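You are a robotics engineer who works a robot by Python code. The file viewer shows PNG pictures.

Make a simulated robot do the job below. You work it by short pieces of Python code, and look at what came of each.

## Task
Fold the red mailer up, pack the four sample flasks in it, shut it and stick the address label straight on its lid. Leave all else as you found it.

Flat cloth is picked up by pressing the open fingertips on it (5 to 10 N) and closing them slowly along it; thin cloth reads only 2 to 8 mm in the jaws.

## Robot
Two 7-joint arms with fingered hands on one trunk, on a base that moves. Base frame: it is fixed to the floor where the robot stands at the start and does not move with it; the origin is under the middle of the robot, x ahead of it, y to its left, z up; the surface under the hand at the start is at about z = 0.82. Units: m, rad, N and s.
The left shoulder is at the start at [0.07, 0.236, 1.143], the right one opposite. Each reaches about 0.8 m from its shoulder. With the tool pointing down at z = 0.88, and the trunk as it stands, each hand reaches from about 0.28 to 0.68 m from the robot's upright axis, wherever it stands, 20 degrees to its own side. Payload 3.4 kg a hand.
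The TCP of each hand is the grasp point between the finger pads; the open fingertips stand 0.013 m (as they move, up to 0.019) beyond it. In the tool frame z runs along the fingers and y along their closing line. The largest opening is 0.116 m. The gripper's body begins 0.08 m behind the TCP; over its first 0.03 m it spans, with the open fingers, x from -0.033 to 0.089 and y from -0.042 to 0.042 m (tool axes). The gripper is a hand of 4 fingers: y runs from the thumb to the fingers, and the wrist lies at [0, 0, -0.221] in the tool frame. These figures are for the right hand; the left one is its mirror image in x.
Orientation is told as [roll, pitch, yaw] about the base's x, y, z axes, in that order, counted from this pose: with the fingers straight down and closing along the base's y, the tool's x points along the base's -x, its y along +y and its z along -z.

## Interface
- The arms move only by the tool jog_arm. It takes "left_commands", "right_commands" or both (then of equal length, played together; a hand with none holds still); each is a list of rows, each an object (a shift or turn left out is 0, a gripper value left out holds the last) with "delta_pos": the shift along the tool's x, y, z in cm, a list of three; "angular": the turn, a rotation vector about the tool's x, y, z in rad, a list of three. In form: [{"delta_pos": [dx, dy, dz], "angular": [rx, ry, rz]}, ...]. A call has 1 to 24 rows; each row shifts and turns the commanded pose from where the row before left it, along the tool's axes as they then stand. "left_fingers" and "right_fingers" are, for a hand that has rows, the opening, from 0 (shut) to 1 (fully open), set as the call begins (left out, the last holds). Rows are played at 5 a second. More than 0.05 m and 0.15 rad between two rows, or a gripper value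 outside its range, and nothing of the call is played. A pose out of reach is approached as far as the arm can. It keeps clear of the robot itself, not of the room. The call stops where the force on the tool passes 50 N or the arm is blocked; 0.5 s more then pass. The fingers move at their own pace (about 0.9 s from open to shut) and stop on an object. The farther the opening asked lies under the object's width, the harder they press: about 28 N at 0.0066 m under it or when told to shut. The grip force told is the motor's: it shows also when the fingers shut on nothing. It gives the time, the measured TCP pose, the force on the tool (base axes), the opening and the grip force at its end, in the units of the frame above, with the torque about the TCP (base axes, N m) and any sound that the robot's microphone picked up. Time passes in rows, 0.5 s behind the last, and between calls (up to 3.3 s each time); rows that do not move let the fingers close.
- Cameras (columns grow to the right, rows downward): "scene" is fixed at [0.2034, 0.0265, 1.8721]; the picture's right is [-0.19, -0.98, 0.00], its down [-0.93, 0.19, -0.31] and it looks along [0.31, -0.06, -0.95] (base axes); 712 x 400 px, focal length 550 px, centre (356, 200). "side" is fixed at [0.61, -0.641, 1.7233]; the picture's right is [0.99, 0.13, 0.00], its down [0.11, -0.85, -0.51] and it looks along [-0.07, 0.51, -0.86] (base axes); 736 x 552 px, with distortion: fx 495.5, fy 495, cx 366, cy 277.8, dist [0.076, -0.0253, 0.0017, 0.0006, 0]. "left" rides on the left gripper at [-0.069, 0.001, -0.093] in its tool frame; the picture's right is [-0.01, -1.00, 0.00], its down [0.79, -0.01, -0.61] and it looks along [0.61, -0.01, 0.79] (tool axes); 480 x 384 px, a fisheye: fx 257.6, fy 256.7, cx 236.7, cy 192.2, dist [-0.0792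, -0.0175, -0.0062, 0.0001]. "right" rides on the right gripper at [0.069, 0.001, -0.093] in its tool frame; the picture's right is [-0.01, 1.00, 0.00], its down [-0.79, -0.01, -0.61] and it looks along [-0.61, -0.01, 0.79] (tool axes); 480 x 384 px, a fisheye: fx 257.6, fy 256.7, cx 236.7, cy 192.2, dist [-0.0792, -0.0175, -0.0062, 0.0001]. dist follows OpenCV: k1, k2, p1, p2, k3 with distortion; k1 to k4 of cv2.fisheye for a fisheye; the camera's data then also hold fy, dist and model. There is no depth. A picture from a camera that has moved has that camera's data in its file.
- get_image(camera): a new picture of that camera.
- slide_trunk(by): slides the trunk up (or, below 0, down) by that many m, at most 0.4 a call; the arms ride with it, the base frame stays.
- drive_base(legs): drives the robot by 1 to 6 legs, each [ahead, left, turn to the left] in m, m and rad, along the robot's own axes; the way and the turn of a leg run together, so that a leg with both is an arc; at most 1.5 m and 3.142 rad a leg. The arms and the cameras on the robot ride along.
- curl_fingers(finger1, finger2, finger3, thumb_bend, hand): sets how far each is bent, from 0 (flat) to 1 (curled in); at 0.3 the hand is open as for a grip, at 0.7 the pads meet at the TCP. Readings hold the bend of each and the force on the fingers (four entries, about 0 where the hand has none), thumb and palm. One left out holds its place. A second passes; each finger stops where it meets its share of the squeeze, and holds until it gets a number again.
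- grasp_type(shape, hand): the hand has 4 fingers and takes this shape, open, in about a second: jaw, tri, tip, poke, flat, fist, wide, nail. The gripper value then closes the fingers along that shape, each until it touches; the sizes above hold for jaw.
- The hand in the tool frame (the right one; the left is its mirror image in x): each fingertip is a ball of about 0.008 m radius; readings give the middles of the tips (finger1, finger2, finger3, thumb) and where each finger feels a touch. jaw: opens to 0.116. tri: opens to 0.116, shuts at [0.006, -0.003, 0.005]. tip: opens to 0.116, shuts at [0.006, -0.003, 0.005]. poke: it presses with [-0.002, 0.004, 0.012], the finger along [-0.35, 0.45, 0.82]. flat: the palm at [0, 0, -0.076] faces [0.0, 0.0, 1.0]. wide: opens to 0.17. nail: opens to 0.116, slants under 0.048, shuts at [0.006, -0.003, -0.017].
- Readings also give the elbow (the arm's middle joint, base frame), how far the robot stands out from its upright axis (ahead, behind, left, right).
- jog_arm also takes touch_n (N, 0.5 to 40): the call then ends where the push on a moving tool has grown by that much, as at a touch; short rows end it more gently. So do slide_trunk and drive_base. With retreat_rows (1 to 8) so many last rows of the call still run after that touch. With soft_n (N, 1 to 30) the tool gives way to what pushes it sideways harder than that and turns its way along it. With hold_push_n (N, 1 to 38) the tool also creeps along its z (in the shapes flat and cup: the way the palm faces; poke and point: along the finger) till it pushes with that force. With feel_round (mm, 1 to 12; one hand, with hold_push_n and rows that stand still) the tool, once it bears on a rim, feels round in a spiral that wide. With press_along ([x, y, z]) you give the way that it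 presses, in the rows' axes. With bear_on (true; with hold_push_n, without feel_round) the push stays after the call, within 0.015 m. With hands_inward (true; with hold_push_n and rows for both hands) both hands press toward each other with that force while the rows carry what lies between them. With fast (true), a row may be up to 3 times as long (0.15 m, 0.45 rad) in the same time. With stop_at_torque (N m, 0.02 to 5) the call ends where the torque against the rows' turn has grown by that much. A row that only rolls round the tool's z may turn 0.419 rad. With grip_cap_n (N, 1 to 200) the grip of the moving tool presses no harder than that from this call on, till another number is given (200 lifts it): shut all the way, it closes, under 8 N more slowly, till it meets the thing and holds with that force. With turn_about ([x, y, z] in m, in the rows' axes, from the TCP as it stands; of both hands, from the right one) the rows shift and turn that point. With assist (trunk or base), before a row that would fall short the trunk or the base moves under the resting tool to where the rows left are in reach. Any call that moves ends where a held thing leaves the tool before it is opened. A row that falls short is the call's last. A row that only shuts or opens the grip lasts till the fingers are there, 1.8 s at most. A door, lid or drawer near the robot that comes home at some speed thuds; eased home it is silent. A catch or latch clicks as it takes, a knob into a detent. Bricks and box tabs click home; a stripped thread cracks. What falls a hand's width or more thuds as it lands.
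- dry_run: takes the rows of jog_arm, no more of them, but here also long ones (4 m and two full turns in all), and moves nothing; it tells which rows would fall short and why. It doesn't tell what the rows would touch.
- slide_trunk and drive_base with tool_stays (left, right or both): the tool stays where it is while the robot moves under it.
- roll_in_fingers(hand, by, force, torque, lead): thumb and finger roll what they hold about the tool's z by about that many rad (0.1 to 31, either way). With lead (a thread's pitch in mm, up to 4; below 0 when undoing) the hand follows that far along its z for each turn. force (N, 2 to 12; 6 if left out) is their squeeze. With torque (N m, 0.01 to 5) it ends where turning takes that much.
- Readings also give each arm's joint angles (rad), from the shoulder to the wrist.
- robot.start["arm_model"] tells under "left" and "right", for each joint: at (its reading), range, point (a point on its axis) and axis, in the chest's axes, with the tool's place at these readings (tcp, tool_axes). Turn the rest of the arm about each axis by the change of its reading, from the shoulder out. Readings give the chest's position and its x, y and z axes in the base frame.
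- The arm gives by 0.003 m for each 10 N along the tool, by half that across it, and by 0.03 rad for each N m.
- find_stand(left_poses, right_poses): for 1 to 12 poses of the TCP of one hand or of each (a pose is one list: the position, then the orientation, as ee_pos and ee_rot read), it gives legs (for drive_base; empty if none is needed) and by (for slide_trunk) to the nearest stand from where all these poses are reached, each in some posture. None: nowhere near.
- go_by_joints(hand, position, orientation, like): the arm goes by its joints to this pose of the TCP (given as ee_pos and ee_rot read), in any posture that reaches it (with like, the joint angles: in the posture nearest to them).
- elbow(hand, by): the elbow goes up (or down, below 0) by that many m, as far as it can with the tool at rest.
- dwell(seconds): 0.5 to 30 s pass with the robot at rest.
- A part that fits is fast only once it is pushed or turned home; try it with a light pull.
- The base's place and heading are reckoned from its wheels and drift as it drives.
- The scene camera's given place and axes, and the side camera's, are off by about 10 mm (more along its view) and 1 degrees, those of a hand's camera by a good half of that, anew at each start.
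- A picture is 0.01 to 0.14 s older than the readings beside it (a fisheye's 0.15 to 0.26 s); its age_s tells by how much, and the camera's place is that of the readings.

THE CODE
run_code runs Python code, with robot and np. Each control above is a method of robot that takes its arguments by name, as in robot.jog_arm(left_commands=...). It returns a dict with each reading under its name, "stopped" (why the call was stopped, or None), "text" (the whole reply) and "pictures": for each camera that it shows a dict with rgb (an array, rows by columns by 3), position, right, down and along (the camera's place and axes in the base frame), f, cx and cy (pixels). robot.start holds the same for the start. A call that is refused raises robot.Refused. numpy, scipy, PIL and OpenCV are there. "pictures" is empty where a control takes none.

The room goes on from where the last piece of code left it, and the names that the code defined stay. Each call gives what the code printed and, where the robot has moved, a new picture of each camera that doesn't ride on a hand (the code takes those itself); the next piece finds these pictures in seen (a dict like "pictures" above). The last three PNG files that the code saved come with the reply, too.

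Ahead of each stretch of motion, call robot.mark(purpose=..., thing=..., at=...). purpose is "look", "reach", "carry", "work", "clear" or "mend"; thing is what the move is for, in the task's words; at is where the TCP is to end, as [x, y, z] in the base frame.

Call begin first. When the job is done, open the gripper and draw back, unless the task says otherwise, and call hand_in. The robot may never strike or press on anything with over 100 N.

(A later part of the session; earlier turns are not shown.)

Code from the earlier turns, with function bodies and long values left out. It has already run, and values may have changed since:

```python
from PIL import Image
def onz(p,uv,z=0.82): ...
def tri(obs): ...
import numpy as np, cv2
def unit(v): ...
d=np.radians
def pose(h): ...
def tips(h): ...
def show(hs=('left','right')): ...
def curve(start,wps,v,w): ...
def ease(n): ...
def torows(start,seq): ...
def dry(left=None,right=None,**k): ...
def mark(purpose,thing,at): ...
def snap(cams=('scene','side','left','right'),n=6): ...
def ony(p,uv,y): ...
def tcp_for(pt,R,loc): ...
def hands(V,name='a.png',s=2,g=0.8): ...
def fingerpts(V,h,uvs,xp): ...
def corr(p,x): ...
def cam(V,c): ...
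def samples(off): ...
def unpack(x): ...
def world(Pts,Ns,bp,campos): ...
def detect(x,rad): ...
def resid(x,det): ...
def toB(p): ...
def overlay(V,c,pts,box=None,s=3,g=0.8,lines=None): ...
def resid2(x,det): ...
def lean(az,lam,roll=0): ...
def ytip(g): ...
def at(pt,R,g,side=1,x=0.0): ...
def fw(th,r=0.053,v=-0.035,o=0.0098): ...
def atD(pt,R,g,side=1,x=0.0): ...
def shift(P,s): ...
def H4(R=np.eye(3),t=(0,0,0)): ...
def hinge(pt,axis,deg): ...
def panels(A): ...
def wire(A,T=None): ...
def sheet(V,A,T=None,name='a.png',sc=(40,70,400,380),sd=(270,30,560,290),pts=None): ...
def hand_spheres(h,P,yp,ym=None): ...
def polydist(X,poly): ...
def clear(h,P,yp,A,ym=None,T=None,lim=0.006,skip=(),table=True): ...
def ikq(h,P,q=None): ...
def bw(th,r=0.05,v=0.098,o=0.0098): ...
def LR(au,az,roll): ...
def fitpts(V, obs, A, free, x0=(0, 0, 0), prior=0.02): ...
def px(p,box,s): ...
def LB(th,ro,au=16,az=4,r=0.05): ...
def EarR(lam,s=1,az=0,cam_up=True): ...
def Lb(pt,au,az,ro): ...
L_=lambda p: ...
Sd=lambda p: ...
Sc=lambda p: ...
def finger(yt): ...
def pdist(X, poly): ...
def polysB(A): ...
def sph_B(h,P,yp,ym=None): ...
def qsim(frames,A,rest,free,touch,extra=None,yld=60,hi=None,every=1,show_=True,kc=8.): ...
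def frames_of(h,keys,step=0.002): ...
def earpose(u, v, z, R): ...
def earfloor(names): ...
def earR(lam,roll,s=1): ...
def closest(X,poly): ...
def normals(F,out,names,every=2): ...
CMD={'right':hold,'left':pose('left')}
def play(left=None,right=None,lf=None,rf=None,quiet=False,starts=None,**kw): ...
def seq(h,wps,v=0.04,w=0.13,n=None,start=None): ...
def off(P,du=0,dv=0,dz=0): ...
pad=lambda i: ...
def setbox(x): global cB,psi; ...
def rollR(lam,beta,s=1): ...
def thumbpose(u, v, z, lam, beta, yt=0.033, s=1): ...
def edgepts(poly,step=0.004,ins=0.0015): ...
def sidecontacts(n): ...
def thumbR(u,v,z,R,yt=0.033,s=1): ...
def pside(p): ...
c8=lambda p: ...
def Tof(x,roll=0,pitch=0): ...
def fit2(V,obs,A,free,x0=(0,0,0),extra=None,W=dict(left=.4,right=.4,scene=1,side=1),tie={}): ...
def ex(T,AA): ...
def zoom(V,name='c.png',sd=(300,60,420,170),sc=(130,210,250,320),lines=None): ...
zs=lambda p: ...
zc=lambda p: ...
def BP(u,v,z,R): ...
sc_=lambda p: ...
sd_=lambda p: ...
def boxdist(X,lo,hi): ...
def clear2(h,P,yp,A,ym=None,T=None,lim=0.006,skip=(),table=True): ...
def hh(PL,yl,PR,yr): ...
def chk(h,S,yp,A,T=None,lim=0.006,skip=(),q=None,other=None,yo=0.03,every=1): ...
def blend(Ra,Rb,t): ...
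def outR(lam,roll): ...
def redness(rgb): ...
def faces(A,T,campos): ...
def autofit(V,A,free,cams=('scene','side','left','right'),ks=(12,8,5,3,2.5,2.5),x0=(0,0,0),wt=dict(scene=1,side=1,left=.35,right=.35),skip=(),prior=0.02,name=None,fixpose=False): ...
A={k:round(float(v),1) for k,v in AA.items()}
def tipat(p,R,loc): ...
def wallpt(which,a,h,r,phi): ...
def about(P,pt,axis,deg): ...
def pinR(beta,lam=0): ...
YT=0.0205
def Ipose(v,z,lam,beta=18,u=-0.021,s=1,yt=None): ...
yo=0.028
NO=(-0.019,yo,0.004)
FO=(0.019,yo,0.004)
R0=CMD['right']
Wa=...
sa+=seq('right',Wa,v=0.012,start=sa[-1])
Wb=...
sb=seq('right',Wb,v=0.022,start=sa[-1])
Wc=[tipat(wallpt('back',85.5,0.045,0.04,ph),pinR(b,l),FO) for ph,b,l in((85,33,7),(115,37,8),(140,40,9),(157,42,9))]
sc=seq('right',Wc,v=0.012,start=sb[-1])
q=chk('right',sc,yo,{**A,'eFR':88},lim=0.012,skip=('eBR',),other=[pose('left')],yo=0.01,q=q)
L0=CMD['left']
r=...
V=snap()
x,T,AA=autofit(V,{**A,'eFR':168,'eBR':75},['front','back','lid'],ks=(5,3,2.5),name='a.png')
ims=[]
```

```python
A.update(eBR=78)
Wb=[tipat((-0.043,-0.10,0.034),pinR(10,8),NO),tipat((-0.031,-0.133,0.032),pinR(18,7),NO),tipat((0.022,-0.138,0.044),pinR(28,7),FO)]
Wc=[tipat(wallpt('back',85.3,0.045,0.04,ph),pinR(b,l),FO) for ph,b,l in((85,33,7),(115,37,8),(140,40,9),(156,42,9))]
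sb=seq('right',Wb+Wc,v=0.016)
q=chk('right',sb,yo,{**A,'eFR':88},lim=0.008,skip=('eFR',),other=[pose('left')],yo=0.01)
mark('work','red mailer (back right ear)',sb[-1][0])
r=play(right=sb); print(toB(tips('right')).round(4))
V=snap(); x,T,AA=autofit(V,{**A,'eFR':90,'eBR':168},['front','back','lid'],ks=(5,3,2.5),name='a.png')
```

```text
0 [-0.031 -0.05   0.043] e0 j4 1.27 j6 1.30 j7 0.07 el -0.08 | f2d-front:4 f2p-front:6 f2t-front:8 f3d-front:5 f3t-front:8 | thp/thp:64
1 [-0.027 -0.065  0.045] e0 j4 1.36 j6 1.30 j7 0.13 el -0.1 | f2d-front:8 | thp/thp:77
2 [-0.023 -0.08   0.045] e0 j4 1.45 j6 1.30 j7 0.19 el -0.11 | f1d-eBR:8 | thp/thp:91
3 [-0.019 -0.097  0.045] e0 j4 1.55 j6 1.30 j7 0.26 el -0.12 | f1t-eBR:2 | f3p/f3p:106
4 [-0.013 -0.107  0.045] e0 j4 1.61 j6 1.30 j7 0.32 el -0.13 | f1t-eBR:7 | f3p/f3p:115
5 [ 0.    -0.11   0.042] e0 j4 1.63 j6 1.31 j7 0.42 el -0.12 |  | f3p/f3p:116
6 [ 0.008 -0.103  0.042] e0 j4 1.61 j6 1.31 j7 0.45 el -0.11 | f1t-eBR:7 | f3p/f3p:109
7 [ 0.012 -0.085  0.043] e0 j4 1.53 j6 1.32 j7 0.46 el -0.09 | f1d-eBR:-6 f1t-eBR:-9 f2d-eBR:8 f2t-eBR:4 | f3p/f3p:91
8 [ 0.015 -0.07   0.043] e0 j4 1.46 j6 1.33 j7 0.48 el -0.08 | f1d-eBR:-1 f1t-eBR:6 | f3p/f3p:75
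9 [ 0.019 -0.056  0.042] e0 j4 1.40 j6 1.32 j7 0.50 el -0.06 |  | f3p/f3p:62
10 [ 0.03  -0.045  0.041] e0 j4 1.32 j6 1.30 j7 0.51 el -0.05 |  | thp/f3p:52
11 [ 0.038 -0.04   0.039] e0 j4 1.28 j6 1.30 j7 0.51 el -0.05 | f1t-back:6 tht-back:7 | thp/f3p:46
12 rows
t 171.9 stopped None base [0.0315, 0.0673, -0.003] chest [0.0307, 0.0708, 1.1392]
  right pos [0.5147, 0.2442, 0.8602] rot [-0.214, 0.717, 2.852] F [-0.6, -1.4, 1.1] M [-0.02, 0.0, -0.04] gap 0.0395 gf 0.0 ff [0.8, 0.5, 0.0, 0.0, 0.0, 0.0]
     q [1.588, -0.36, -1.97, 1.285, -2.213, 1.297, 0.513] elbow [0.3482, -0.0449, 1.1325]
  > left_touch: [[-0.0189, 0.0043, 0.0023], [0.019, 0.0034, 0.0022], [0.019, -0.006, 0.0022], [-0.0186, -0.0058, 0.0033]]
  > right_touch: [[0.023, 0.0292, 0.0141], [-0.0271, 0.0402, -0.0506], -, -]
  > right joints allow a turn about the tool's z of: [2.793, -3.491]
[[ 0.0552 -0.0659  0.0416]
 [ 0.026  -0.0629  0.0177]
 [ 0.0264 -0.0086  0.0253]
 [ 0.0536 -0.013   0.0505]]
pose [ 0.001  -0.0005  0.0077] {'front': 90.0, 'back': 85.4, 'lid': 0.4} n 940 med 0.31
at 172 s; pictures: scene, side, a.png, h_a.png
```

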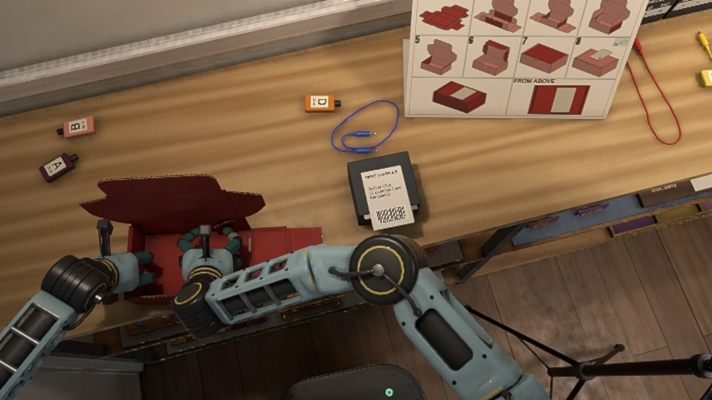

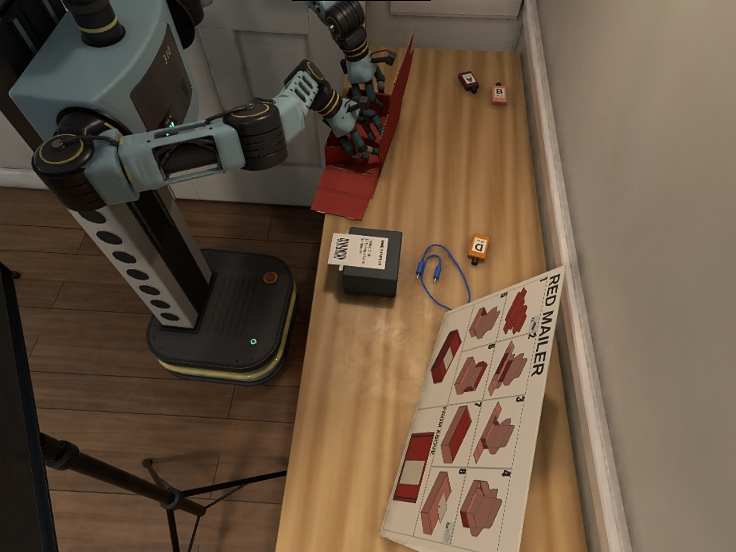

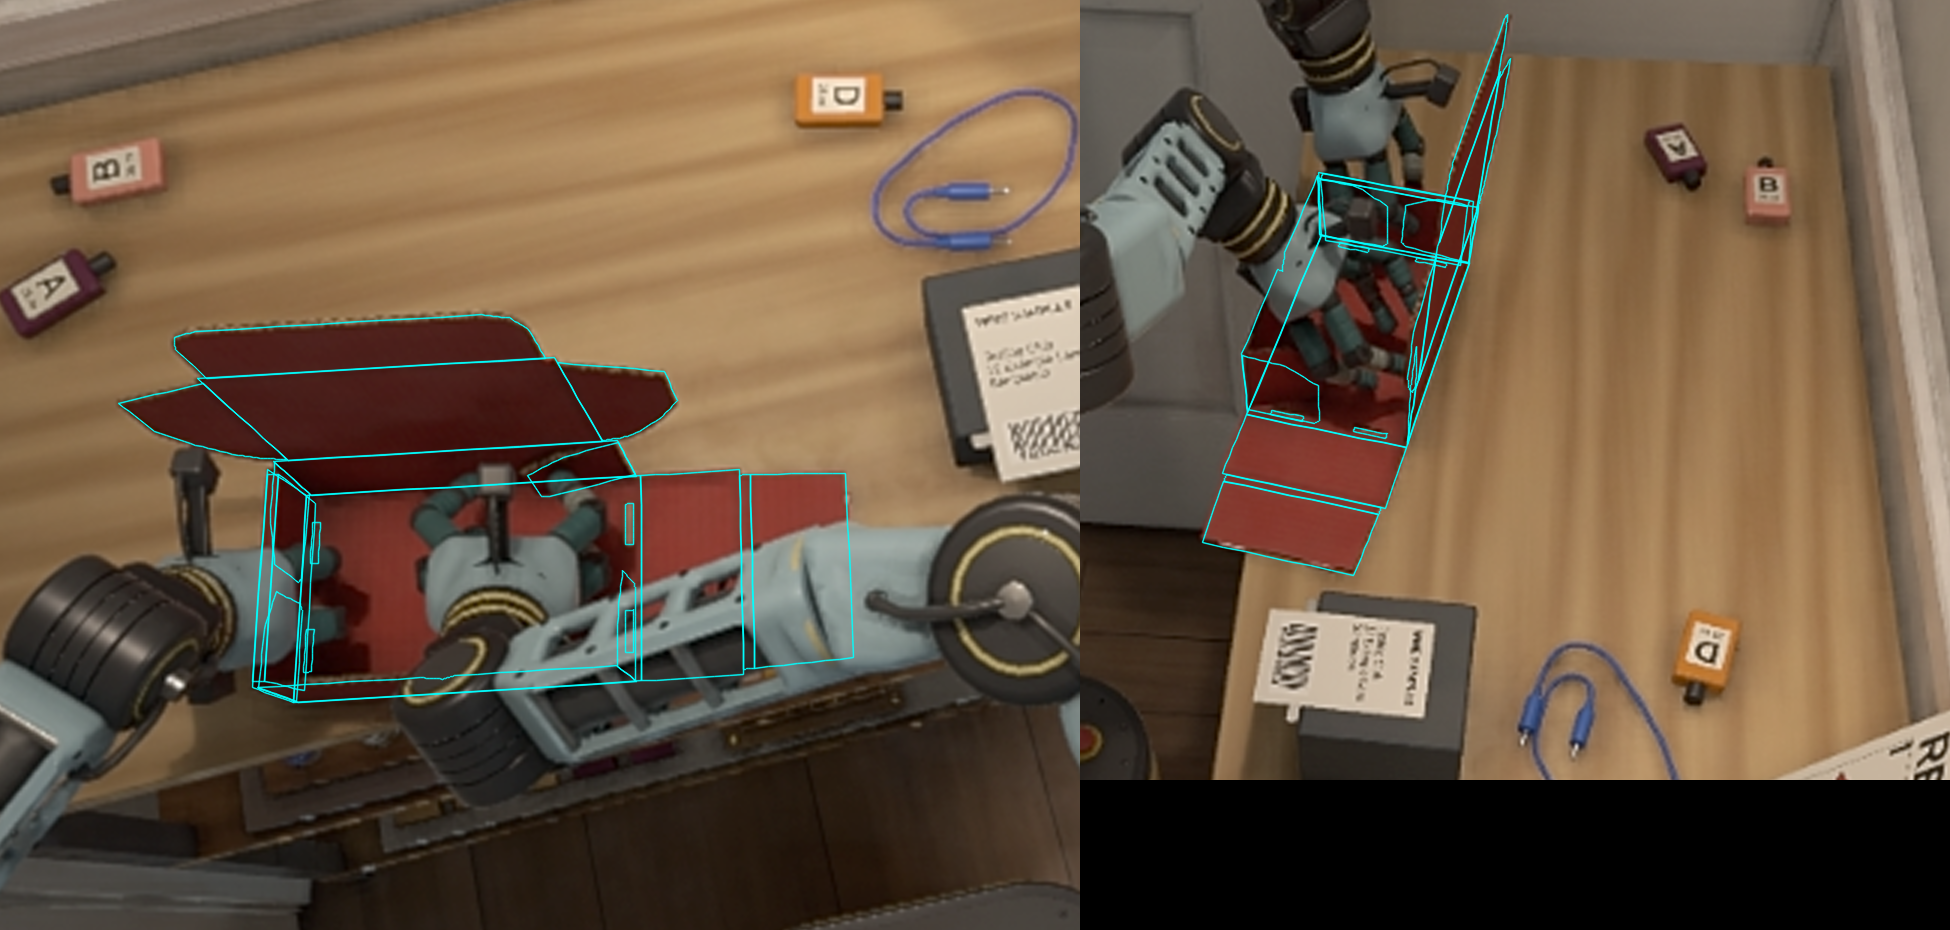

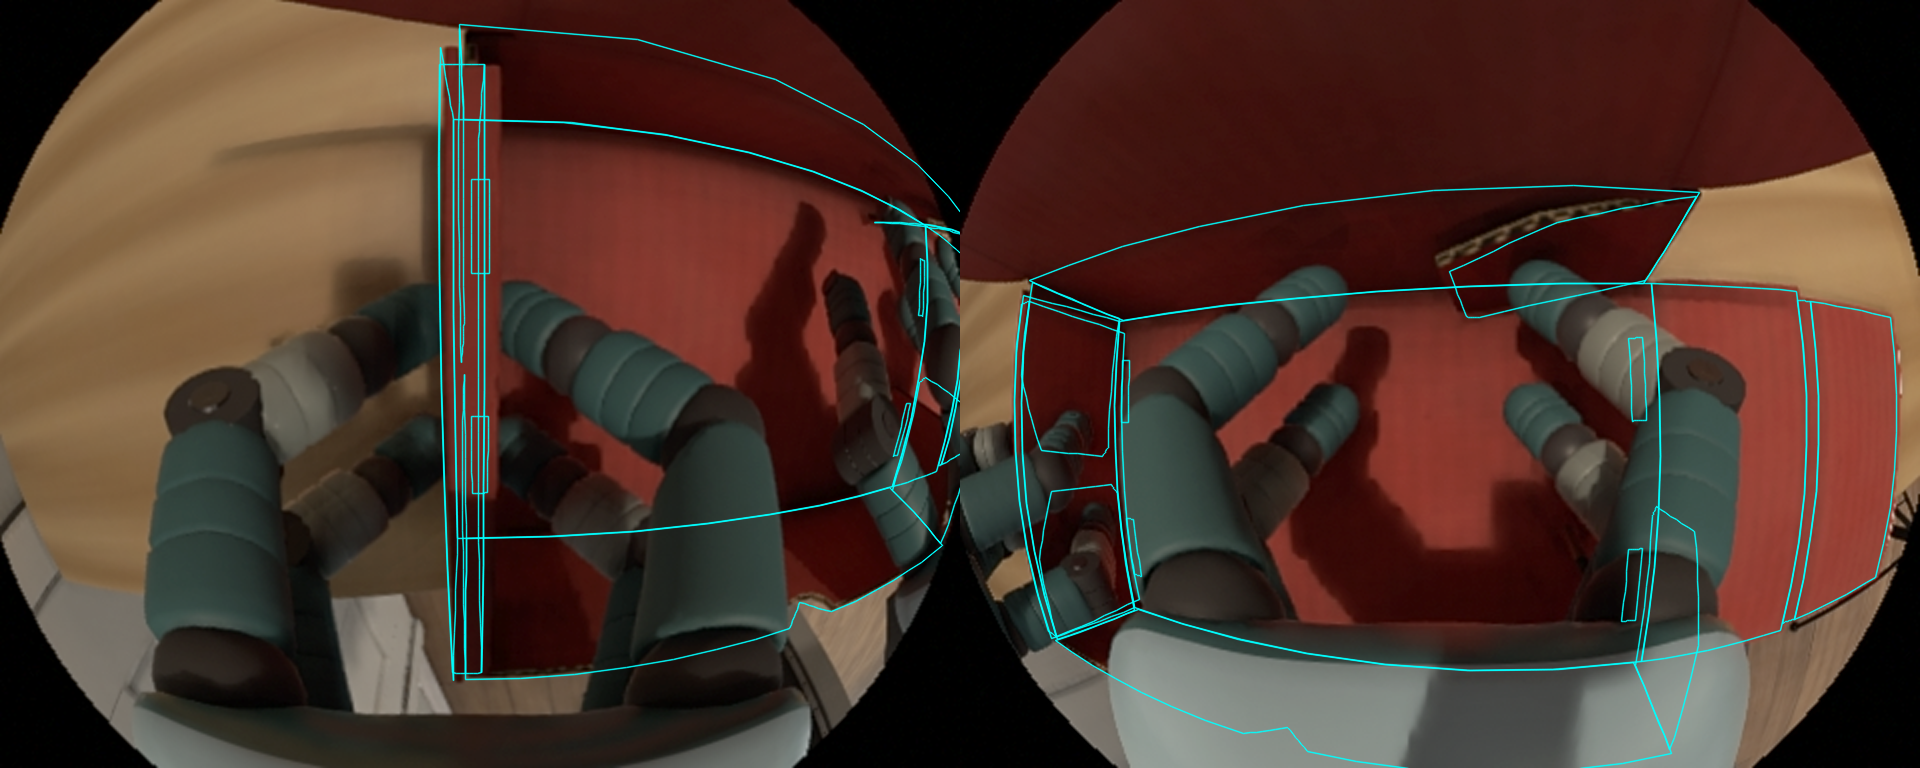

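```python
setbox(x); A.update(eFR=88,eBR=88)
TH=(0.019,-YT,0.004); F3=(-0.019,-YT,0.004)
def th(u,v,z,lam,beta): return tipat((u,-v,z),pinR(beta,lam),TH)
def IR(v,z,lam,beta=18,u=-0.021): return tipat((u,-v,z),pinR(beta,lam),(-0.019,-YT,0.002))
Wx=[BP(0.018,-0.07,0.045,pinR(40,10)),BP(0.0,-0.125,0.085,pinR(38,15)),th(-0.05,0.195,0.06,25,38),th(-0.084,0.213,0.008,32,40),th(-0.07,0.214,-0.017,33,40),th(-0.05,0.214,-0.036,34,40)]
sx=seq('right',Wx,v=0.025)
q=chk('right',sx,YT,A,lim=0.012,other=[pose('left')],yo=0.01); print()
Wu=[th(-0.049,0.216,-0.005,38,36),th(-0.048,0.212,0.028,44,28),th(-0.047,0.198,0.058,48,17),th(-0.045,0.178,0.08,48,4),th(-0.03,0.165,0.09,45,-3),th(0.005,0.152,0.097,38,0),IR(0.132,0.106,24,14),IR(0.11,0.107,18),IR(0.091,0.104,14)]
su=seq('right',Wu,v=0.016,start=sx[-1])
q=chk('right',su,YT,A,lim=0.012,skip=('sR','t1R','t2R'),q=q,other=[pose('left')],yo=0.01)
F=frames_of('right',[(P,YT) for P in [sx[-1]]+su],step=0.004)
out,rs=qsim(F,A,dict(sR=0,t1R=0,t2R=0),['sR','t1R','t2R'],['sR','t1R','t2R'],yld=45,hi=dict(sR=91.5,t1R=100),every=5)
```

```text
box [0.4845 0.2866 0.823 ] -0.1394
0 [ 0.028 -0.052  0.041] e0 j4 1.38 j6 1.31 j7 0.54 el -0.06 | block-front:8 f2d-eFR:3 f2p-eFR:-2 f1d-eBR:6 f1p-eBR:9 f2d-eBR:12 | thp/f3p:63
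1 [ 0.017 -0.073  0.046] e0 j4 1.53 j6 1.33 j7 0.59 el -0.08 | f2d-eFR:-9 f2p-eFR:-1 f1d-eBR:-4 f1t-eBR:4 f2d-eBR:5 f2t-eBR:9 | f3p/f3p:83
2 [ 0.011 -0.092  0.061] e0 j4 1.67 j6 1.34 j7 0.63 el -0.1 | f2d-eFR:-1 f2t-eFR:-4 f1d-eBR:11 f1t-eBR:-0 f2d-eBR:10 f2t-eBR:1 | f3p/f3p:105
3 [ 0.005 -0.111  0.079] e0 j4 1.80 j6 1.35 j7 0.66 el -0.13 |  | palm/f3p:128
4 [-0.002 -0.129  0.085] e0 j4 1.92 j6 1.35 j7 0.71 el -0.15 |  | palm/f3p:147
5 [-0.014 -0.149  0.081] e0 j4 2.04 j6 1.36 j7 0.79 el -0.17 |  | palm/f3p:169
6 [-0.028 -0.17   0.073] e0 j4 2.16 j6 1.37 j7 0.87 el -0.19 |  | palm/f3p:191
7 [-0.044 -0.189  0.063] e0 j4 2.26 j6 1.38 j7 0.96 el -0.2 |  | palm/f3p:214
8 [-0.06  -0.204  0.051] e0 j4 2.34 j6 1.41 j7 1.04 el -0.21 |  | f3p/f3p:232
9 [-0.074 -0.213  0.037] e0 j4 2.38 j6 1.44 j7 1.13 el -0.21 |  | f3p/f3p:245
10 [-0.09  -0.22   0.017] e0 j4 2.40 j6 1.49 j7 1.22 el -0.21 | f1t-t2R:10 | f3p/f3p:258
11 [-0.101 -0.225 -0.005] e0 j4 2.38 j6 1.46 j7 1.55 el -0.15 |  | f3p/f3p:269
12 [-0.094 -0.226 -0.027] e0 j4 2.32 j6 1.39 j7 1.80 el -0.1 | thd-t2R:12 tht-t2R:6 | f3p/f3p:271
13 [-0.079 -0.226 -0.046] e7 j4 2.24 j6 1.34 j7 1.82 el -0.1 | thd-t2R:4 | f3p/f3p:271
14 [-0.067 -0.226 -0.055] e12 j4 2.19 j6 1.31 j7 1.79 el -0.1 | thd-t2R:-0 thp-t2R:5 | f3p/f3p:270

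0 [-0.067 -0.227 -0.045] e14 j4 2.23 j6 1.28 j7 1.83 el -0.1 |  | f3p/f3p:269
1 [-0.067 -0.227 -0.03 ] e16 j4 2.28 j6 1.22 j7 1.92 el -0.1 |  | f3p/f3p:268
2 [-0.067 -0.227 -0.014] e22 j4 2.33 j6 1.13 j7 2.06 el -0.08 |  | f3p/f3d:267
3 [-0.067 -0.224  0.002] e33 j4 2.36 j6 1.11 j7 2.08 el -0.05 |  | f3p/f3t:262
4 [-0.067 -0.221  0.017] e55 j4 2.39 j6 0.94 j7 2.06 el -0.05 |  | f3p/f3t:257
5 [-0.067 -0.215  0.032] e0 j4 2.40 j6 0.79 j7 0.71 el -0.35 |  | f3p/f3t:251
6 [-0.066 -0.208  0.047] e0 j4 2.37 j6 0.66 j7 0.62 el -0.35 |  | f3p/f3t:244
7 [-0.065 -0.198  0.06 ] e0 j4 2.31 j6 0.53 j7 0.45 el -0.35 |  | f3p/tht:236
8 [-0.061 -0.19   0.071] e0 j4 2.22 j6 0.41 j7 0.20 el -0.33 |  | f3p/tht:226
9 [-0.048 -0.183  0.079] e0 j4 2.10 j6 0.43 j7 -0.18 el -0.32 |  | f3p/tht:218
10 [-0.032 -0.177  0.083] e0 j4 2.05 j6 0.48 j7 -0.16 el -0.31 |  | thp/tht:212
11 [-0.017 -0.172  0.086] e0 j4 1.99 j6 0.54 j7 -0.15 el -0.29 |  | thp/tht:206
12 [-0.01  -0.167  0.091] e0 j4 1.98 j6 0.58 j7 0.01 el -0.27 |  | thp/tht:201
13 [-0.005 -0.161  0.098] e0 j4 1.97 j6 0.64 j7 0.21 el -0.25 |  | thp/f3t:195
14 [-0.003 -0.154  0.104] e0 j4 1.95 j6 0.73 j7 0.35 el -0.22 |  | palm/f3p:182
15 [-0.003 -0.139  0.108] e0 j4 1.89 j6 0.82 j7 0.39 el -0.18 |  | palm/f3p:163
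16 [-0.004 -0.122  0.108] e0 j4 1.79 j6 0.89 j7 0.36 el -0.16 |  | palm/f3p:144
17 [-0.004 -0.113  0.107] e0 j4 1.72 j6 0.93 j7 0.33 el -0.14 |  | palm/f3p:133
0 sR=2 t1R=1 t2R=0 | thd-t2R 0.1N
5 sR=10 t1R=3 t2R=2 | thd-t2R 0.3N
10 sR=16 t1R=5 t2R=4 | thd-t2R 0.7N
15 sR=22 t1R=7 t2R=6 | thp-t2R 0.9N
20 sR=26 t1R=9 t2R=8 | thp-t2R 0.6N
25 sR=29 t1R=11 t2R=10 | thp-t2R 0.6N
30 sR=31 t1R=12 t2R=11 | thd-t2R 0.6N
35 sR=34 t1R=13 t2R=12 | thd-t2R 0.6N
40 sR=39 t1R=14 t2R=13 | thd-t2R 0.6N
45 sR=43 t1R=15 t2R=13 | thd-t2R 0.7N
50 sR=50 t1R=13 t2R=11 | tht-t2R 0.9N
55 sR=56 t1R=13 t2R=10 | tht-t2R 0.9N
60 sR=59 t1R=12 t2R=10 | tht-t2R 0.9N
65 sR=62 t1R=12 t2R=10 | tht-t2R 0.9N
70 sR=65 t1R=12 t2R=10 | f3t-t2R 0.9N
75 sR=69 t1R=13 t2R=10 | f3t-t2R 0.9N
80 sR=74 t1R=13 t2R=11 | f3t-t2R 0.9N
85 sR=80 t1R=13 t2R=11 | f3t-t2R 0.9N
90 sR=88 t1R=13 t2R=10 | f3t-t2R 0.9N
95 sR=92 t1R=18 t2R=15 | f3t-t2R 1.3N
96 sR=92 t1R=21 t2R=17 | f3t-t2R 1.5N
at 172 s; pictures: none, as the robot has not moved
```

```python
def qpath(h,S,q=None):
    Q=[];E=[]
    for P in S:
        q,e,el,wr=ikq(h,P,q); Q.append(q); E.append(e)
    return np.array(Q),np.array(E),el,wr
for lam,beta in((34,40),(30,30),(25,30),(40,25),(50,20),(55,12),(60,5)):
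    Wx=[BP(0.018,-0.07,0.045,pinR(38,10)),BP(0.0,-0.125,0.085,pinR(0.6*42+0.4*beta,0.6*9+0.4*lam)),th(-0.05,0.195,0.06,lam*0.8,beta),th(-0.084,0.213,0.008,lam,beta),th(-0.05,0.214,-0.04,lam,beta)]
    S=seq('right',Wx,v=0.025); Q,E,el,wr=qpath('right',S)
    t=robot.dry_run(right_commands=torows(CMD['right'],S))['text'].split('\n')[0][:150]
    print(lam,beta,Q[-1].round(2),'emax',E.max().round(3),'el',el.round(2),'wr',wr.round(2),'|',t)
```

```text
34 40 [ 1.74 -0.17 -2.56  2.18 -2.85  1.31  1.78] emax 0.014 el [ 0.36 -0.1   1.16] wr [0.23 0.02 0.91] | right hand would fall short: row 14, 15 (row 14: joint 3, 5 at its end (1 is at the shoulder); short by 0.018 m and 0.0 rad; another posture of the ar
30 30 [ 1.86 -0.08 -2.56  2.22 -2.85  1.02  1.69] emax 0.008 el [ 0.36 -0.13  1.19] wr [0.26 0.   0.94] | right hand would fall short: row 14, 15 (row 14: joint 3, 5 at its end (1 is at the shoulder); short by 0.01 m and 0.017 rad; another posture of the a
25 30 [ 1.49  0.34 -2.27  2.22 -2.85  1.17  1.07] emax 0.0 el [ 0.36 -0.24  1.1 ] wr [0.26 0.   0.94] | every row is in reach
40 25 [-0.34  0.27 -0.53  2.22 -2.85  1.   -0.73] emax 0.019 el [ 0.03 -0.23  0.88] wr [ 0.28 -0.06  0.92] | right hand would fall short: row 11, 12, 13, 14 (row 11: joint 5 at its end (1 is at the shoulder); short by 0.003 m and 0.017 rad; another posture of
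50 20 [ 0.04  0.73 -0.92  2.18 -2.76  0.66 -0.18] emax 0.0 el [ 0.12 -0.33  0.92] wr [ 0.29 -0.07  0.9 ] | every row is in reach
55 12 [ 0.77  0.92 -1.64  2.1  -2.8   0.31  0.35] emax 0.0 el [ 0.23 -0.37  1.  ] wr [ 0.31 -0.1   0.89] | every row is in reach
60 5 [ 1.05  0.89 -1.92  2.   -2.76  0.03  0.46] emax 0.0 el [ 0.26 -0.36  1.04] wr [ 0.34 -0.11  0.88] | every row is in reach
at 172 s; pictures: scene, side
```

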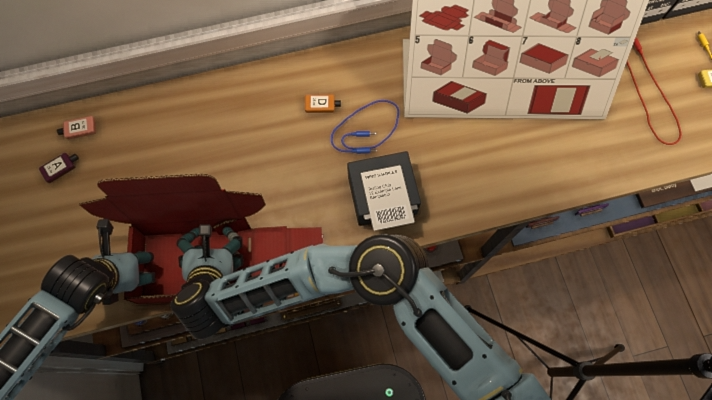

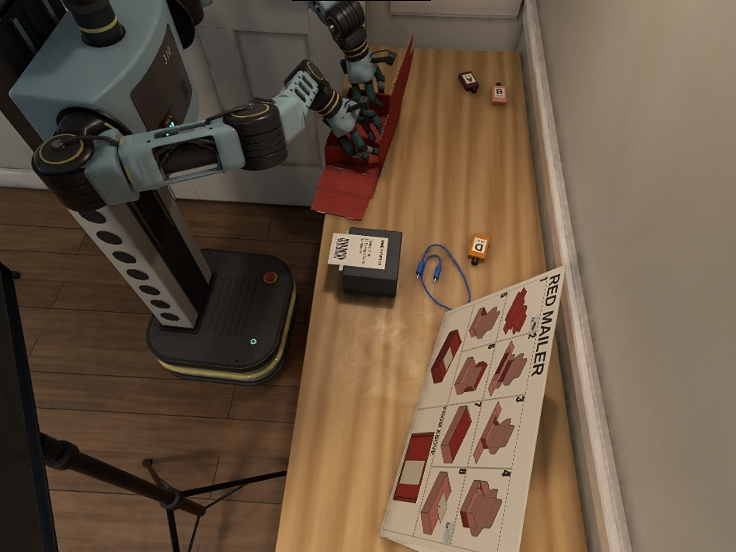

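```python
Wx=[BP(0.018,-0.07,0.045,pinR(40,10)),BP(0.0,-0.125,0.085,pinR(36,13)),th(-0.05,0.195,0.06,19,32),th(-0.086,0.214,0.006,22,32),th(-0.072,0.215,-0.022,22,32),th(-0.051,0.215,-0.046,22,32)]
sx=seq('right',Wx,v=0.025)
q=chk('right',sx,YT,A,lim=0.012); print(q.round(2))
Wu=[th(-0.050,0.216,-0.01,23,31),th(-0.049,0.212,0.026,25,28),th(-0.048,0.198,0.058,29,20),th(-0.047,0.178,0.082,34,9),th(-0.045,0.158,0.096,36,-1),th(-0.02,0.148,0.10,34,-3),th(0.01,0.138,0.105,29,1),IR(0.118,0.107,21,13),IR(0.10,0.106,16,17),IR(0.091,0.104,14)]
su=seq('right',Wu,v=0.016,start=sx[-1])
q=chk('right',su,YT,A,lim=0.012,skip=('sR','t1R','t2R'),q=q)
al=sx+su; idx=np.unique(np.linspace(0,len(al)-1,24).round().astype(int)); print(robot.dry_run(right_commands=torows(CMD['right'],[al[i] for i in idx]))['text'].split('\n')[0][:400])
F=frames_of('right',[(P,YT) for P in [sx[-1]]+su],step=0.004)
out,rs=qsim(F,A,dict(sR=0,t1R=0,t2R=0),['sR','t1R','t2R'],['sR','t1R','t2R'],yld=45,hi=dict(sR=91.5,t1R=100),every=4)
for i in range(0,len(F),4):
    X,r_,N=F[i]; Pn=polysB(out[i])['t2R']; n=unit(np.cross(Pn[1]-Pn[0],Pn[-1]-Pn[0])); n=n*np.sign(n@np.array([0,-np.sin(d(out[i]['sR']+25)),-np.cos(d(out[i]['sR']+25))]))
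    m=np.char.startswith(N,'f3'); print(i,'f3 clear %.0f'%(1000*(pdist(X[m],Pn)-r_[m]-0.0015).min()),'f3t u %.0f side %.0f'%(1000*X[N=='f3t'][0,0],1000*((X[N=='f3t'][0]-Pn[0])@n-0.0095)),end=' ; ')
```

```text
0 [ 0.028 -0.053  0.041] e0 j4 1.38 j6 1.31 j7 0.54 el -0.06 | block-front:8 f2d-eFR:2 f2p-eFR:-2 f1d-eBR:6 f1p-eBR:9 f2d-eBR:12 | 
1 [ 0.017 -0.074  0.046] e0 j4 1.54 j6 1.33 j7 0.59 el -0.08 | f2d-eFR:-8 f2p-eFR:0 f2t-eFR:11 f1d-eBR:-5 f1t-eBR:3 f2d-eBR:5 f2t-eBR:8 | 
2 [ 0.01  -0.093  0.062] e0 j4 1.67 j6 1.34 j7 0.61 el -0.11 | f2d-eFR:1 f2t-eFR:-5 f1t-eBR:2 f2d-eBR:11 f2t-eBR:2 | 
3 [ 0.005 -0.113  0.08 ] e0 j4 1.79 j6 1.35 j7 0.62 el -0.13 |  | 
4 [-0.003 -0.132  0.085] e0 j4 1.90 j6 1.35 j7 0.65 el -0.15 |  | 
5 [-0.016 -0.153  0.081] e0 j4 2.02 j6 1.35 j7 0.70 el -0.17 |  | 
6 [-0.031 -0.175  0.073] e0 j4 2.14 j6 1.35 j7 0.76 el -0.19 |  | 
7 [-0.048 -0.194  0.063] e0 j4 2.24 j6 1.35 j7 0.83 el -0.21 |  | 
8 [-0.063 -0.209  0.051] e0 j4 2.31 j6 1.35 j7 0.89 el -0.22 |  | 
9 [-0.079 -0.218  0.037] e0 j4 2.36 j6 1.37 j7 0.96 el -0.22 |  | 
10 [-0.096 -0.225  0.016] e0 j4 2.39 j6 1.40 j7 1.03 el -0.22 |  | 
11 [-0.104 -0.23  -0.006] e0 j4 2.38 j6 1.40 j7 1.09 el -0.21 |  | 
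12 [-0.095 -0.231 -0.029] e0 j4 2.32 j6 1.35 j7 1.09 el -0.22 | thd-t2R:10 tht-t2R:11 | 
13 [-0.08  -0.232 -0.049] e0 j4 2.24 j6 1.28 j7 1.09 el -0.22 | thd-t2R:6 | 
14 [-0.069 -0.232 -0.06 ] e0 j4 2.20 j6 1.24 j7 1.08 el -0.22 | thd-t2R:1 thp-t2R:0 | 
[ 1.5   0.27 -2.28  2.2  -2.82  1.24  1.08]
0 [-0.069 -0.232 -0.051] e0 j4 2.22 j6 1.24 j7 1.07 el -0.22 |  | 
1 [-0.069 -0.232 -0.035] e0 j4 2.27 j6 1.23 j7 1.06 el -0.23 |  | 
2 [-0.068 -0.232 -0.02 ] e0 j4 2.30 j6 1.22 j7 1.04 el -0.24 |  | 
3 [-0.068 -0.231 -0.004] e0 j4 2.34 j6 1.19 j7 1.02 el -0.24 |  | 
4 [-0.068 -0.229  0.011] e0 j4 2.36 j6 1.15 j7 0.99 el -0.25 |  | 
5 [-0.067 -0.224  0.026] e0 j4 2.37 j6 1.06 j7 0.94 el -0.26 |  | 
6 [-0.067 -0.218  0.04 ] e0 j4 2.37 j6 0.97 j7 0.88 el -0.27 |  | 
7 [-0.067 -0.21   0.054] e0 j4 2.35 j6 0.84 j7 0.79 el -0.28 |  | 
8 [-0.067 -0.2    0.066] e0 j4 2.31 j6 0.71 j7 0.66 el -0.29 |  | 
9 [-0.066 -0.189  0.078] e0 j4 2.24 j6 0.58 j7 0.45 el -0.29 |  | 
10 [-0.064 -0.177  0.087] e0 j4 2.14 j6 0.51 j7 0.12 el -0.28 |  | 
11 [-0.052 -0.172  0.091] e0 j4 2.07 j6 0.56 j7 -0.02 el -0.28 |  | 
12 [-0.036 -0.167  0.093] e0 j4 1.98 j6 0.62 j7 -0.12 el -0.27 |  | 
13 [-0.019 -0.162  0.096] e0 j4 1.92 j6 0.66 j7 -0.11 el -0.26 |  | 
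14 [-0.008 -0.157  0.099] e0 j4 1.87 j6 0.70 j7 -0.06 el -0.24 |  | 
15 [-0.004 -0.149  0.103] e0 j4 1.88 j6 0.71 j7 0.13 el -0.22 |  | 
16 [-0.003 -0.138  0.106] e0 j4 1.85 j6 0.75 j7 0.28 el -0.18 |  | 
17 [-0.003 -0.122  0.108] e0 j4 1.78 j6 0.83 j7 0.33 el -0.15 |  | 
18 [-0.004 -0.113  0.107] e0 j4 1.72 j6 0.88 j7 0.32 el -0.13 |  | 
every row is in reach
0 sR=0 t1R=0 t2R=0 | thp-t2R 1.7N
4 sR=9 t1R=2 t2R=2 | thp-t2R 0.5N
8 sR=15 t1R=4 t2R=3 | thp-t2R 0.7N
12 sR=21 t1R=5 t2R=5 | thp-t2R 0.7N
16 sR=26 t1R=7 t2R=6 | thp-t2R 0.7N
20 sR=30 t1R=9 t2R=8 | thp-t2R 0.7N
24 sR=33 t1R=11 t2R=10 | thp-t2R 0.7N
28 sR=36 t1R=13 t2R=11 | thp-t2R 0.6N
32 sR=39 t1R=15 t2R=13 | thp-t2R 0.6N
36 sR=38 t1R=17 t2R=16 | thd-t2R 0.9N
40 sR=42 t1R=16 t2R=14 | thd-t2R 0.7N
44 sR=44 t1R=16 t2R=15 | thd-t2R 0.7N
48 sR=46 t1R=18 t2R=17 | thd-t2R 0.8N
52 sR=51 t1R=17 t2R=15 | thd-t2R 0.7N
56 sR=58 t1R=14 t2R=12 | tht-t2R 0.8N
60 sR=63 t1R=13 t2R=11 | tht-t2R 0.9N
64 sR=65 t1R=13 t2R=11 | tht-t2R 0.9N
68 sR=67 t1R=13 t2R=11 | tht-t2R 0.8N
72 sR=69 t1R=13 t2R=11 | tht-t2R 0.8N
76 sR=71 t1R=13 t2R=11 | f3t-t2R 0.8N
80 sR=76 t1R=13 t2R=11 | f3t-t2R 0.9N
84 sR=81 t1R=13 t2R=11 | f3t-t2R 0.9N
88 sR=86 t1R=12 t2R=10 | f3t-t2R 0.9N
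92 sR=92 t1R=14 t2R=11 | f3t-t2R 1.0N
95 sR=92 t1R=21 t2R=17 | f3t-t2R 1.5N
0 f3 clear 35 f3t u -83 side 52 ; 4 f3 clear 36 f3t u -82 side 55 ; 8 f3 clear 35 f3t u -82 side 52 ; 12 f3 clear 34 f3t u -82 side 49 ; 16 f3 clear 33 f3t u -82 side 44 ; 20 f3 clear 32 f3t u -82 side 39 ; 24 f3 clear 30 f3t u -82 side 33 ; 28 f3 clear 28 f3t u -83 side 27 ; 32 f3 clear 25 f3t u -83 side 20 ; 36 f3 clear 20 f3t u -84 side 12 ; 40 f3 clear 18 f3t u -84 side 8 ; 44 f3 clear 16 f3t u -84 side 4 ; 48 f3 clear 15 f3t u -84 side 0 ; 52 f3 clear 14 f3t u -84 side -1 ; 56 f3 clear 14 f3t u -83 side 0 ; 60 f3 clear 5 f3t u -72 side 1 ; 64 f3 clear 1 f3t u -59 side 1 ; 68 f3 clear 1 f3t u -47 side 1 ; 72 f3 clear 0 f3t u -36 side 0 ; 76 f3 clear -0 f3t u -27 side -0 ; 80 f3 clear -0 f3t u -24 side -0 ; 84 f3 clear -0 f3t u -21 side -0 ; 88 f3 clear -0 f3t u -20 side -0 ; 92 f3 clear -0 f3t u -20 side -0 ;
at 172 s; pictures: scene, side
```

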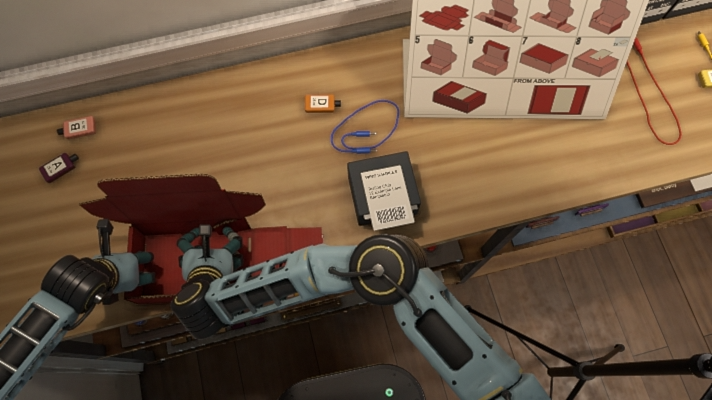

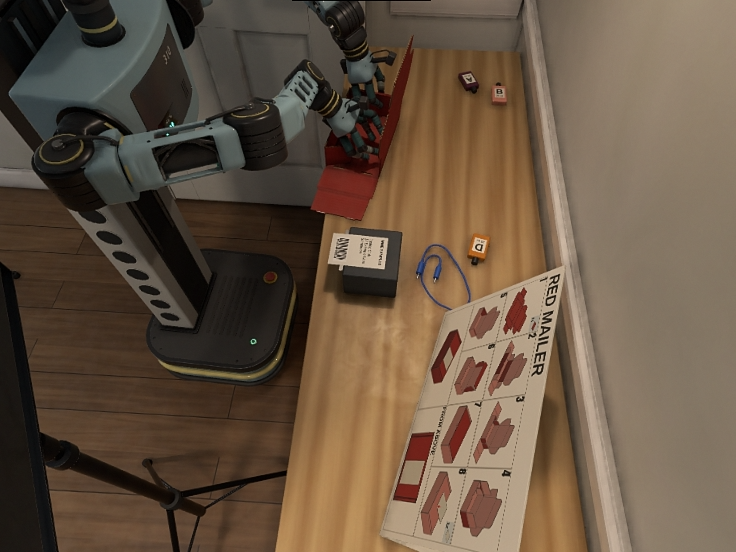

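```python
mark('reach','red mailer (right side wall)',sx[-1][0])
r=play(right=sx[:10])
V=snap(); x,T,AA=autofit(V,A,['front','back','lid','sR','t2R'],ks=(5,3,2.5),name='a.png')
```

```text
10 rows
t 174.5 stopped None base [0.0315, 0.0673, -0.003] chest [0.0311, 0.0706, 1.1413]
  right pos [0.3738, 0.0819, 0.8597] rot [-0.408, 0.523, 2.793] F [0.4, 0.5, -0.5] M [-0.01, 0.03, -0.04] gap 0.0401 gf 0.0 ff [0.0, 0.0, 0.1, 0.1, 0.1, 0.1]
     q [1.665, 0.286, -2.051, 2.372, -2.498, 1.379, 0.976] elbow [0.3681, -0.2191, 1.152]
  > left_touch: [[-0.0194, 0.0047, 0.0014], [0.0191, 0.0031, 0.0018], [0.0193, -0.0051, 0.0012], [-0.019, -0.0061, 0.0025]]
  > right joints allow a turn about the tool's z of: [2.618, -2.443]
pose [-0.0002  0.0008 -0.002 ] {'front': 91.0, 'back': 85.5, 'lid': 0.1, 'sR': -1.1, 't2R': 0.8} n 1103 med 0.37
at 174 s; pictures: scene, side, a.png, h_a.png
```

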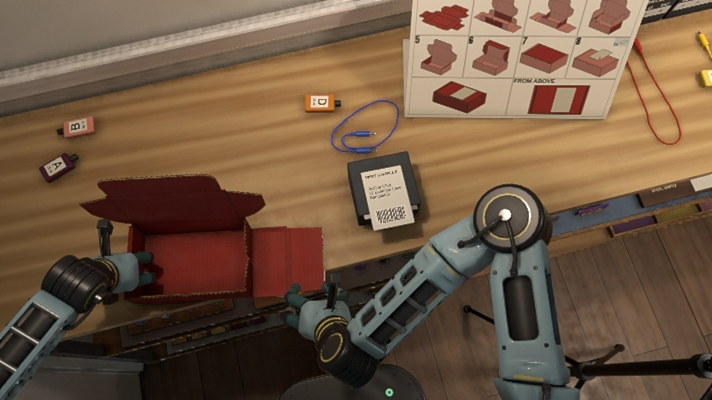

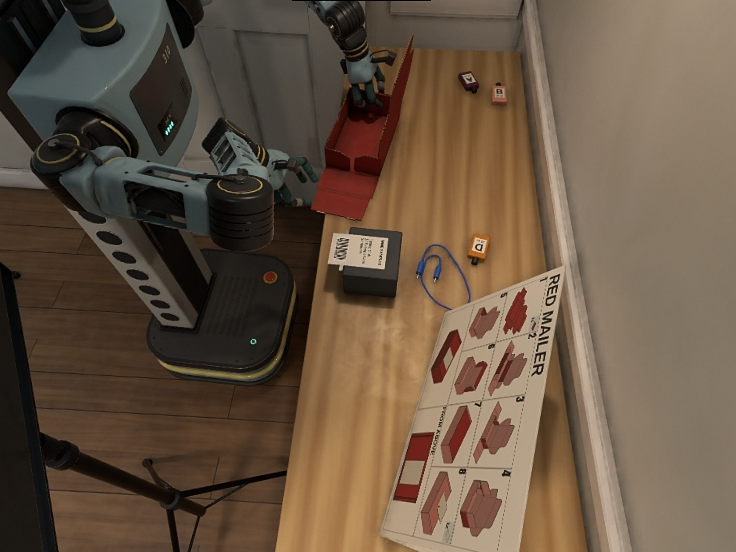

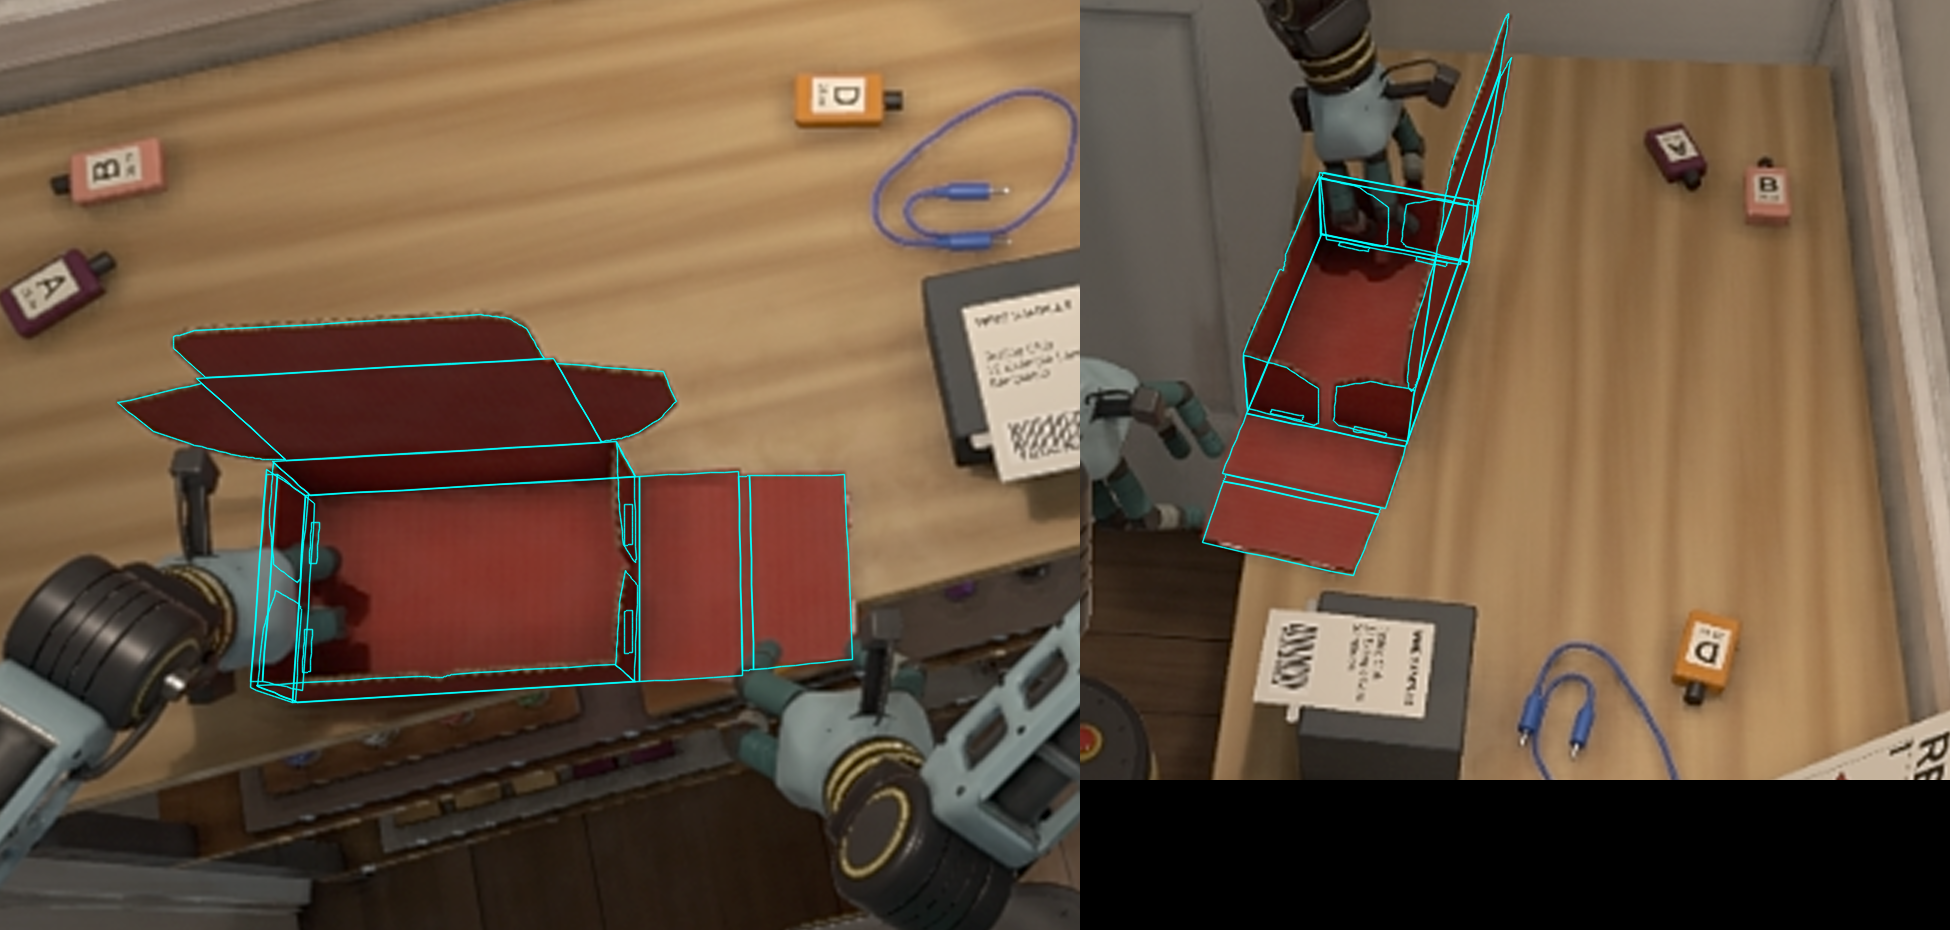

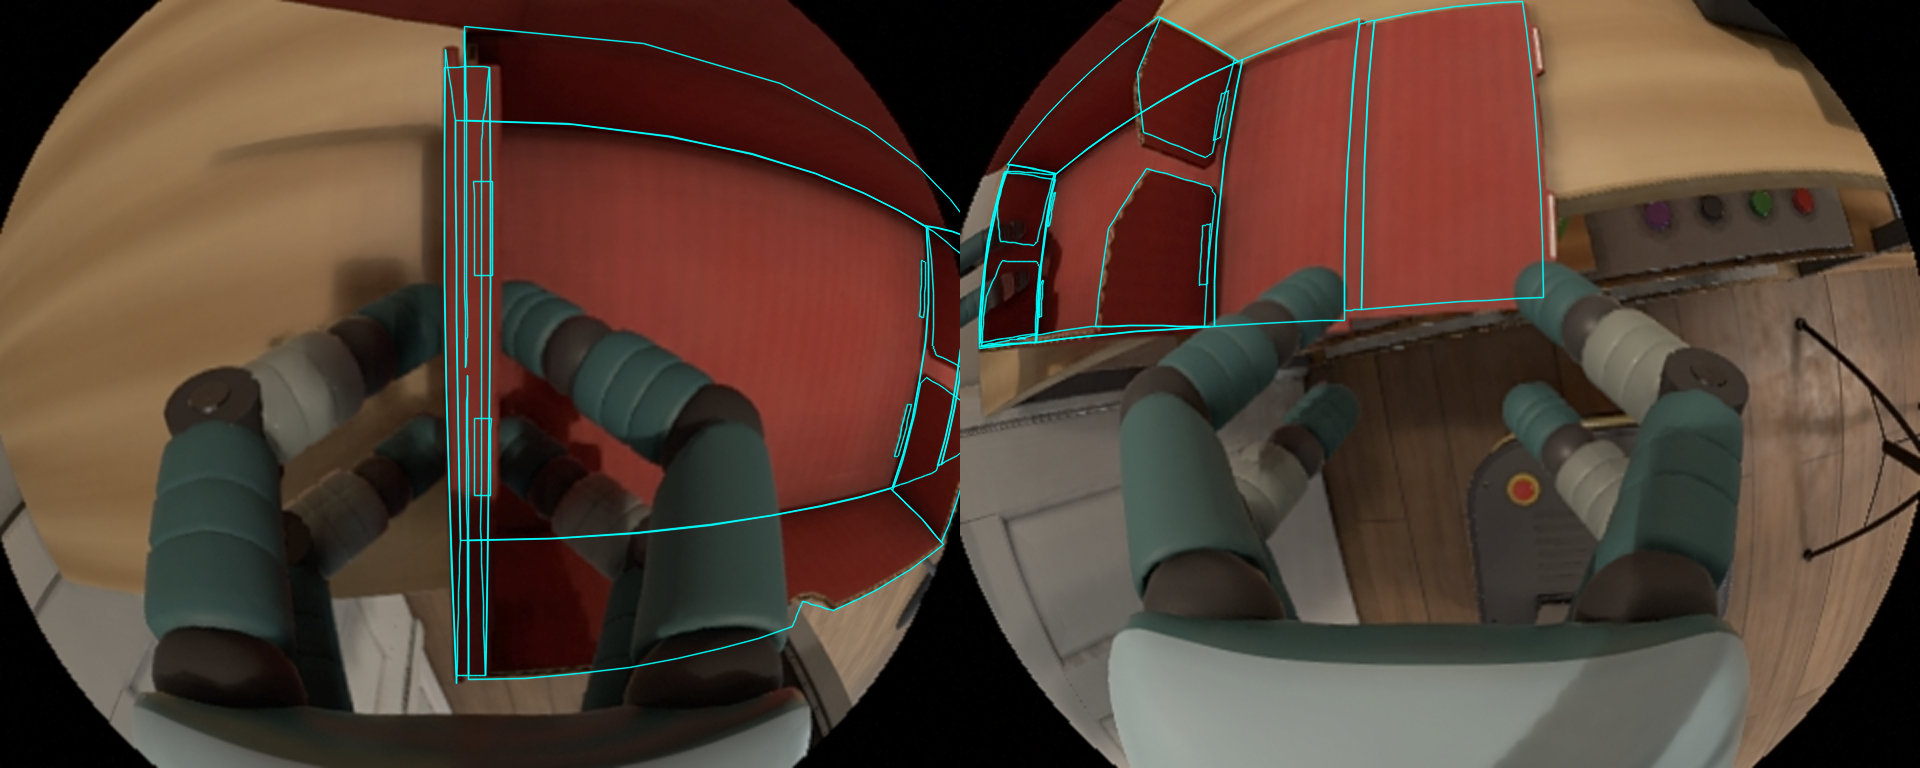

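```python
setbox(x); A.update(front=90.5,back=85.5)
print(tri([(cam(V,'right'),(348.5,107)),(cam(V,'scene'),(360,266.7))]).round(3))
for uv in ((330,95),(380,88),(420,86)): print(toB(onz(cam(V,'right'),uv,0.82)).round(4))
print(toB(onz(cam(V,'right'),(250,156.5),0.823)).round(4),toB(onz(cam(V,'right'),(210,158),0.823)).round(4))
```

```text
box [0.4844 0.2875 0.823 ] -0.1414
[ 0.493 -0.036  0.449]
[-0.0261 -0.2692 -0.003 ]
[-0.0189 -0.3046 -0.003 ]
[-0.0123 -0.3393 -0.003 ]
[-0.066  -0.2174  0.    ] [-0.0665 -0.1896  0.    ]
at 174 s; pictures: none, as the robot has not moved
```

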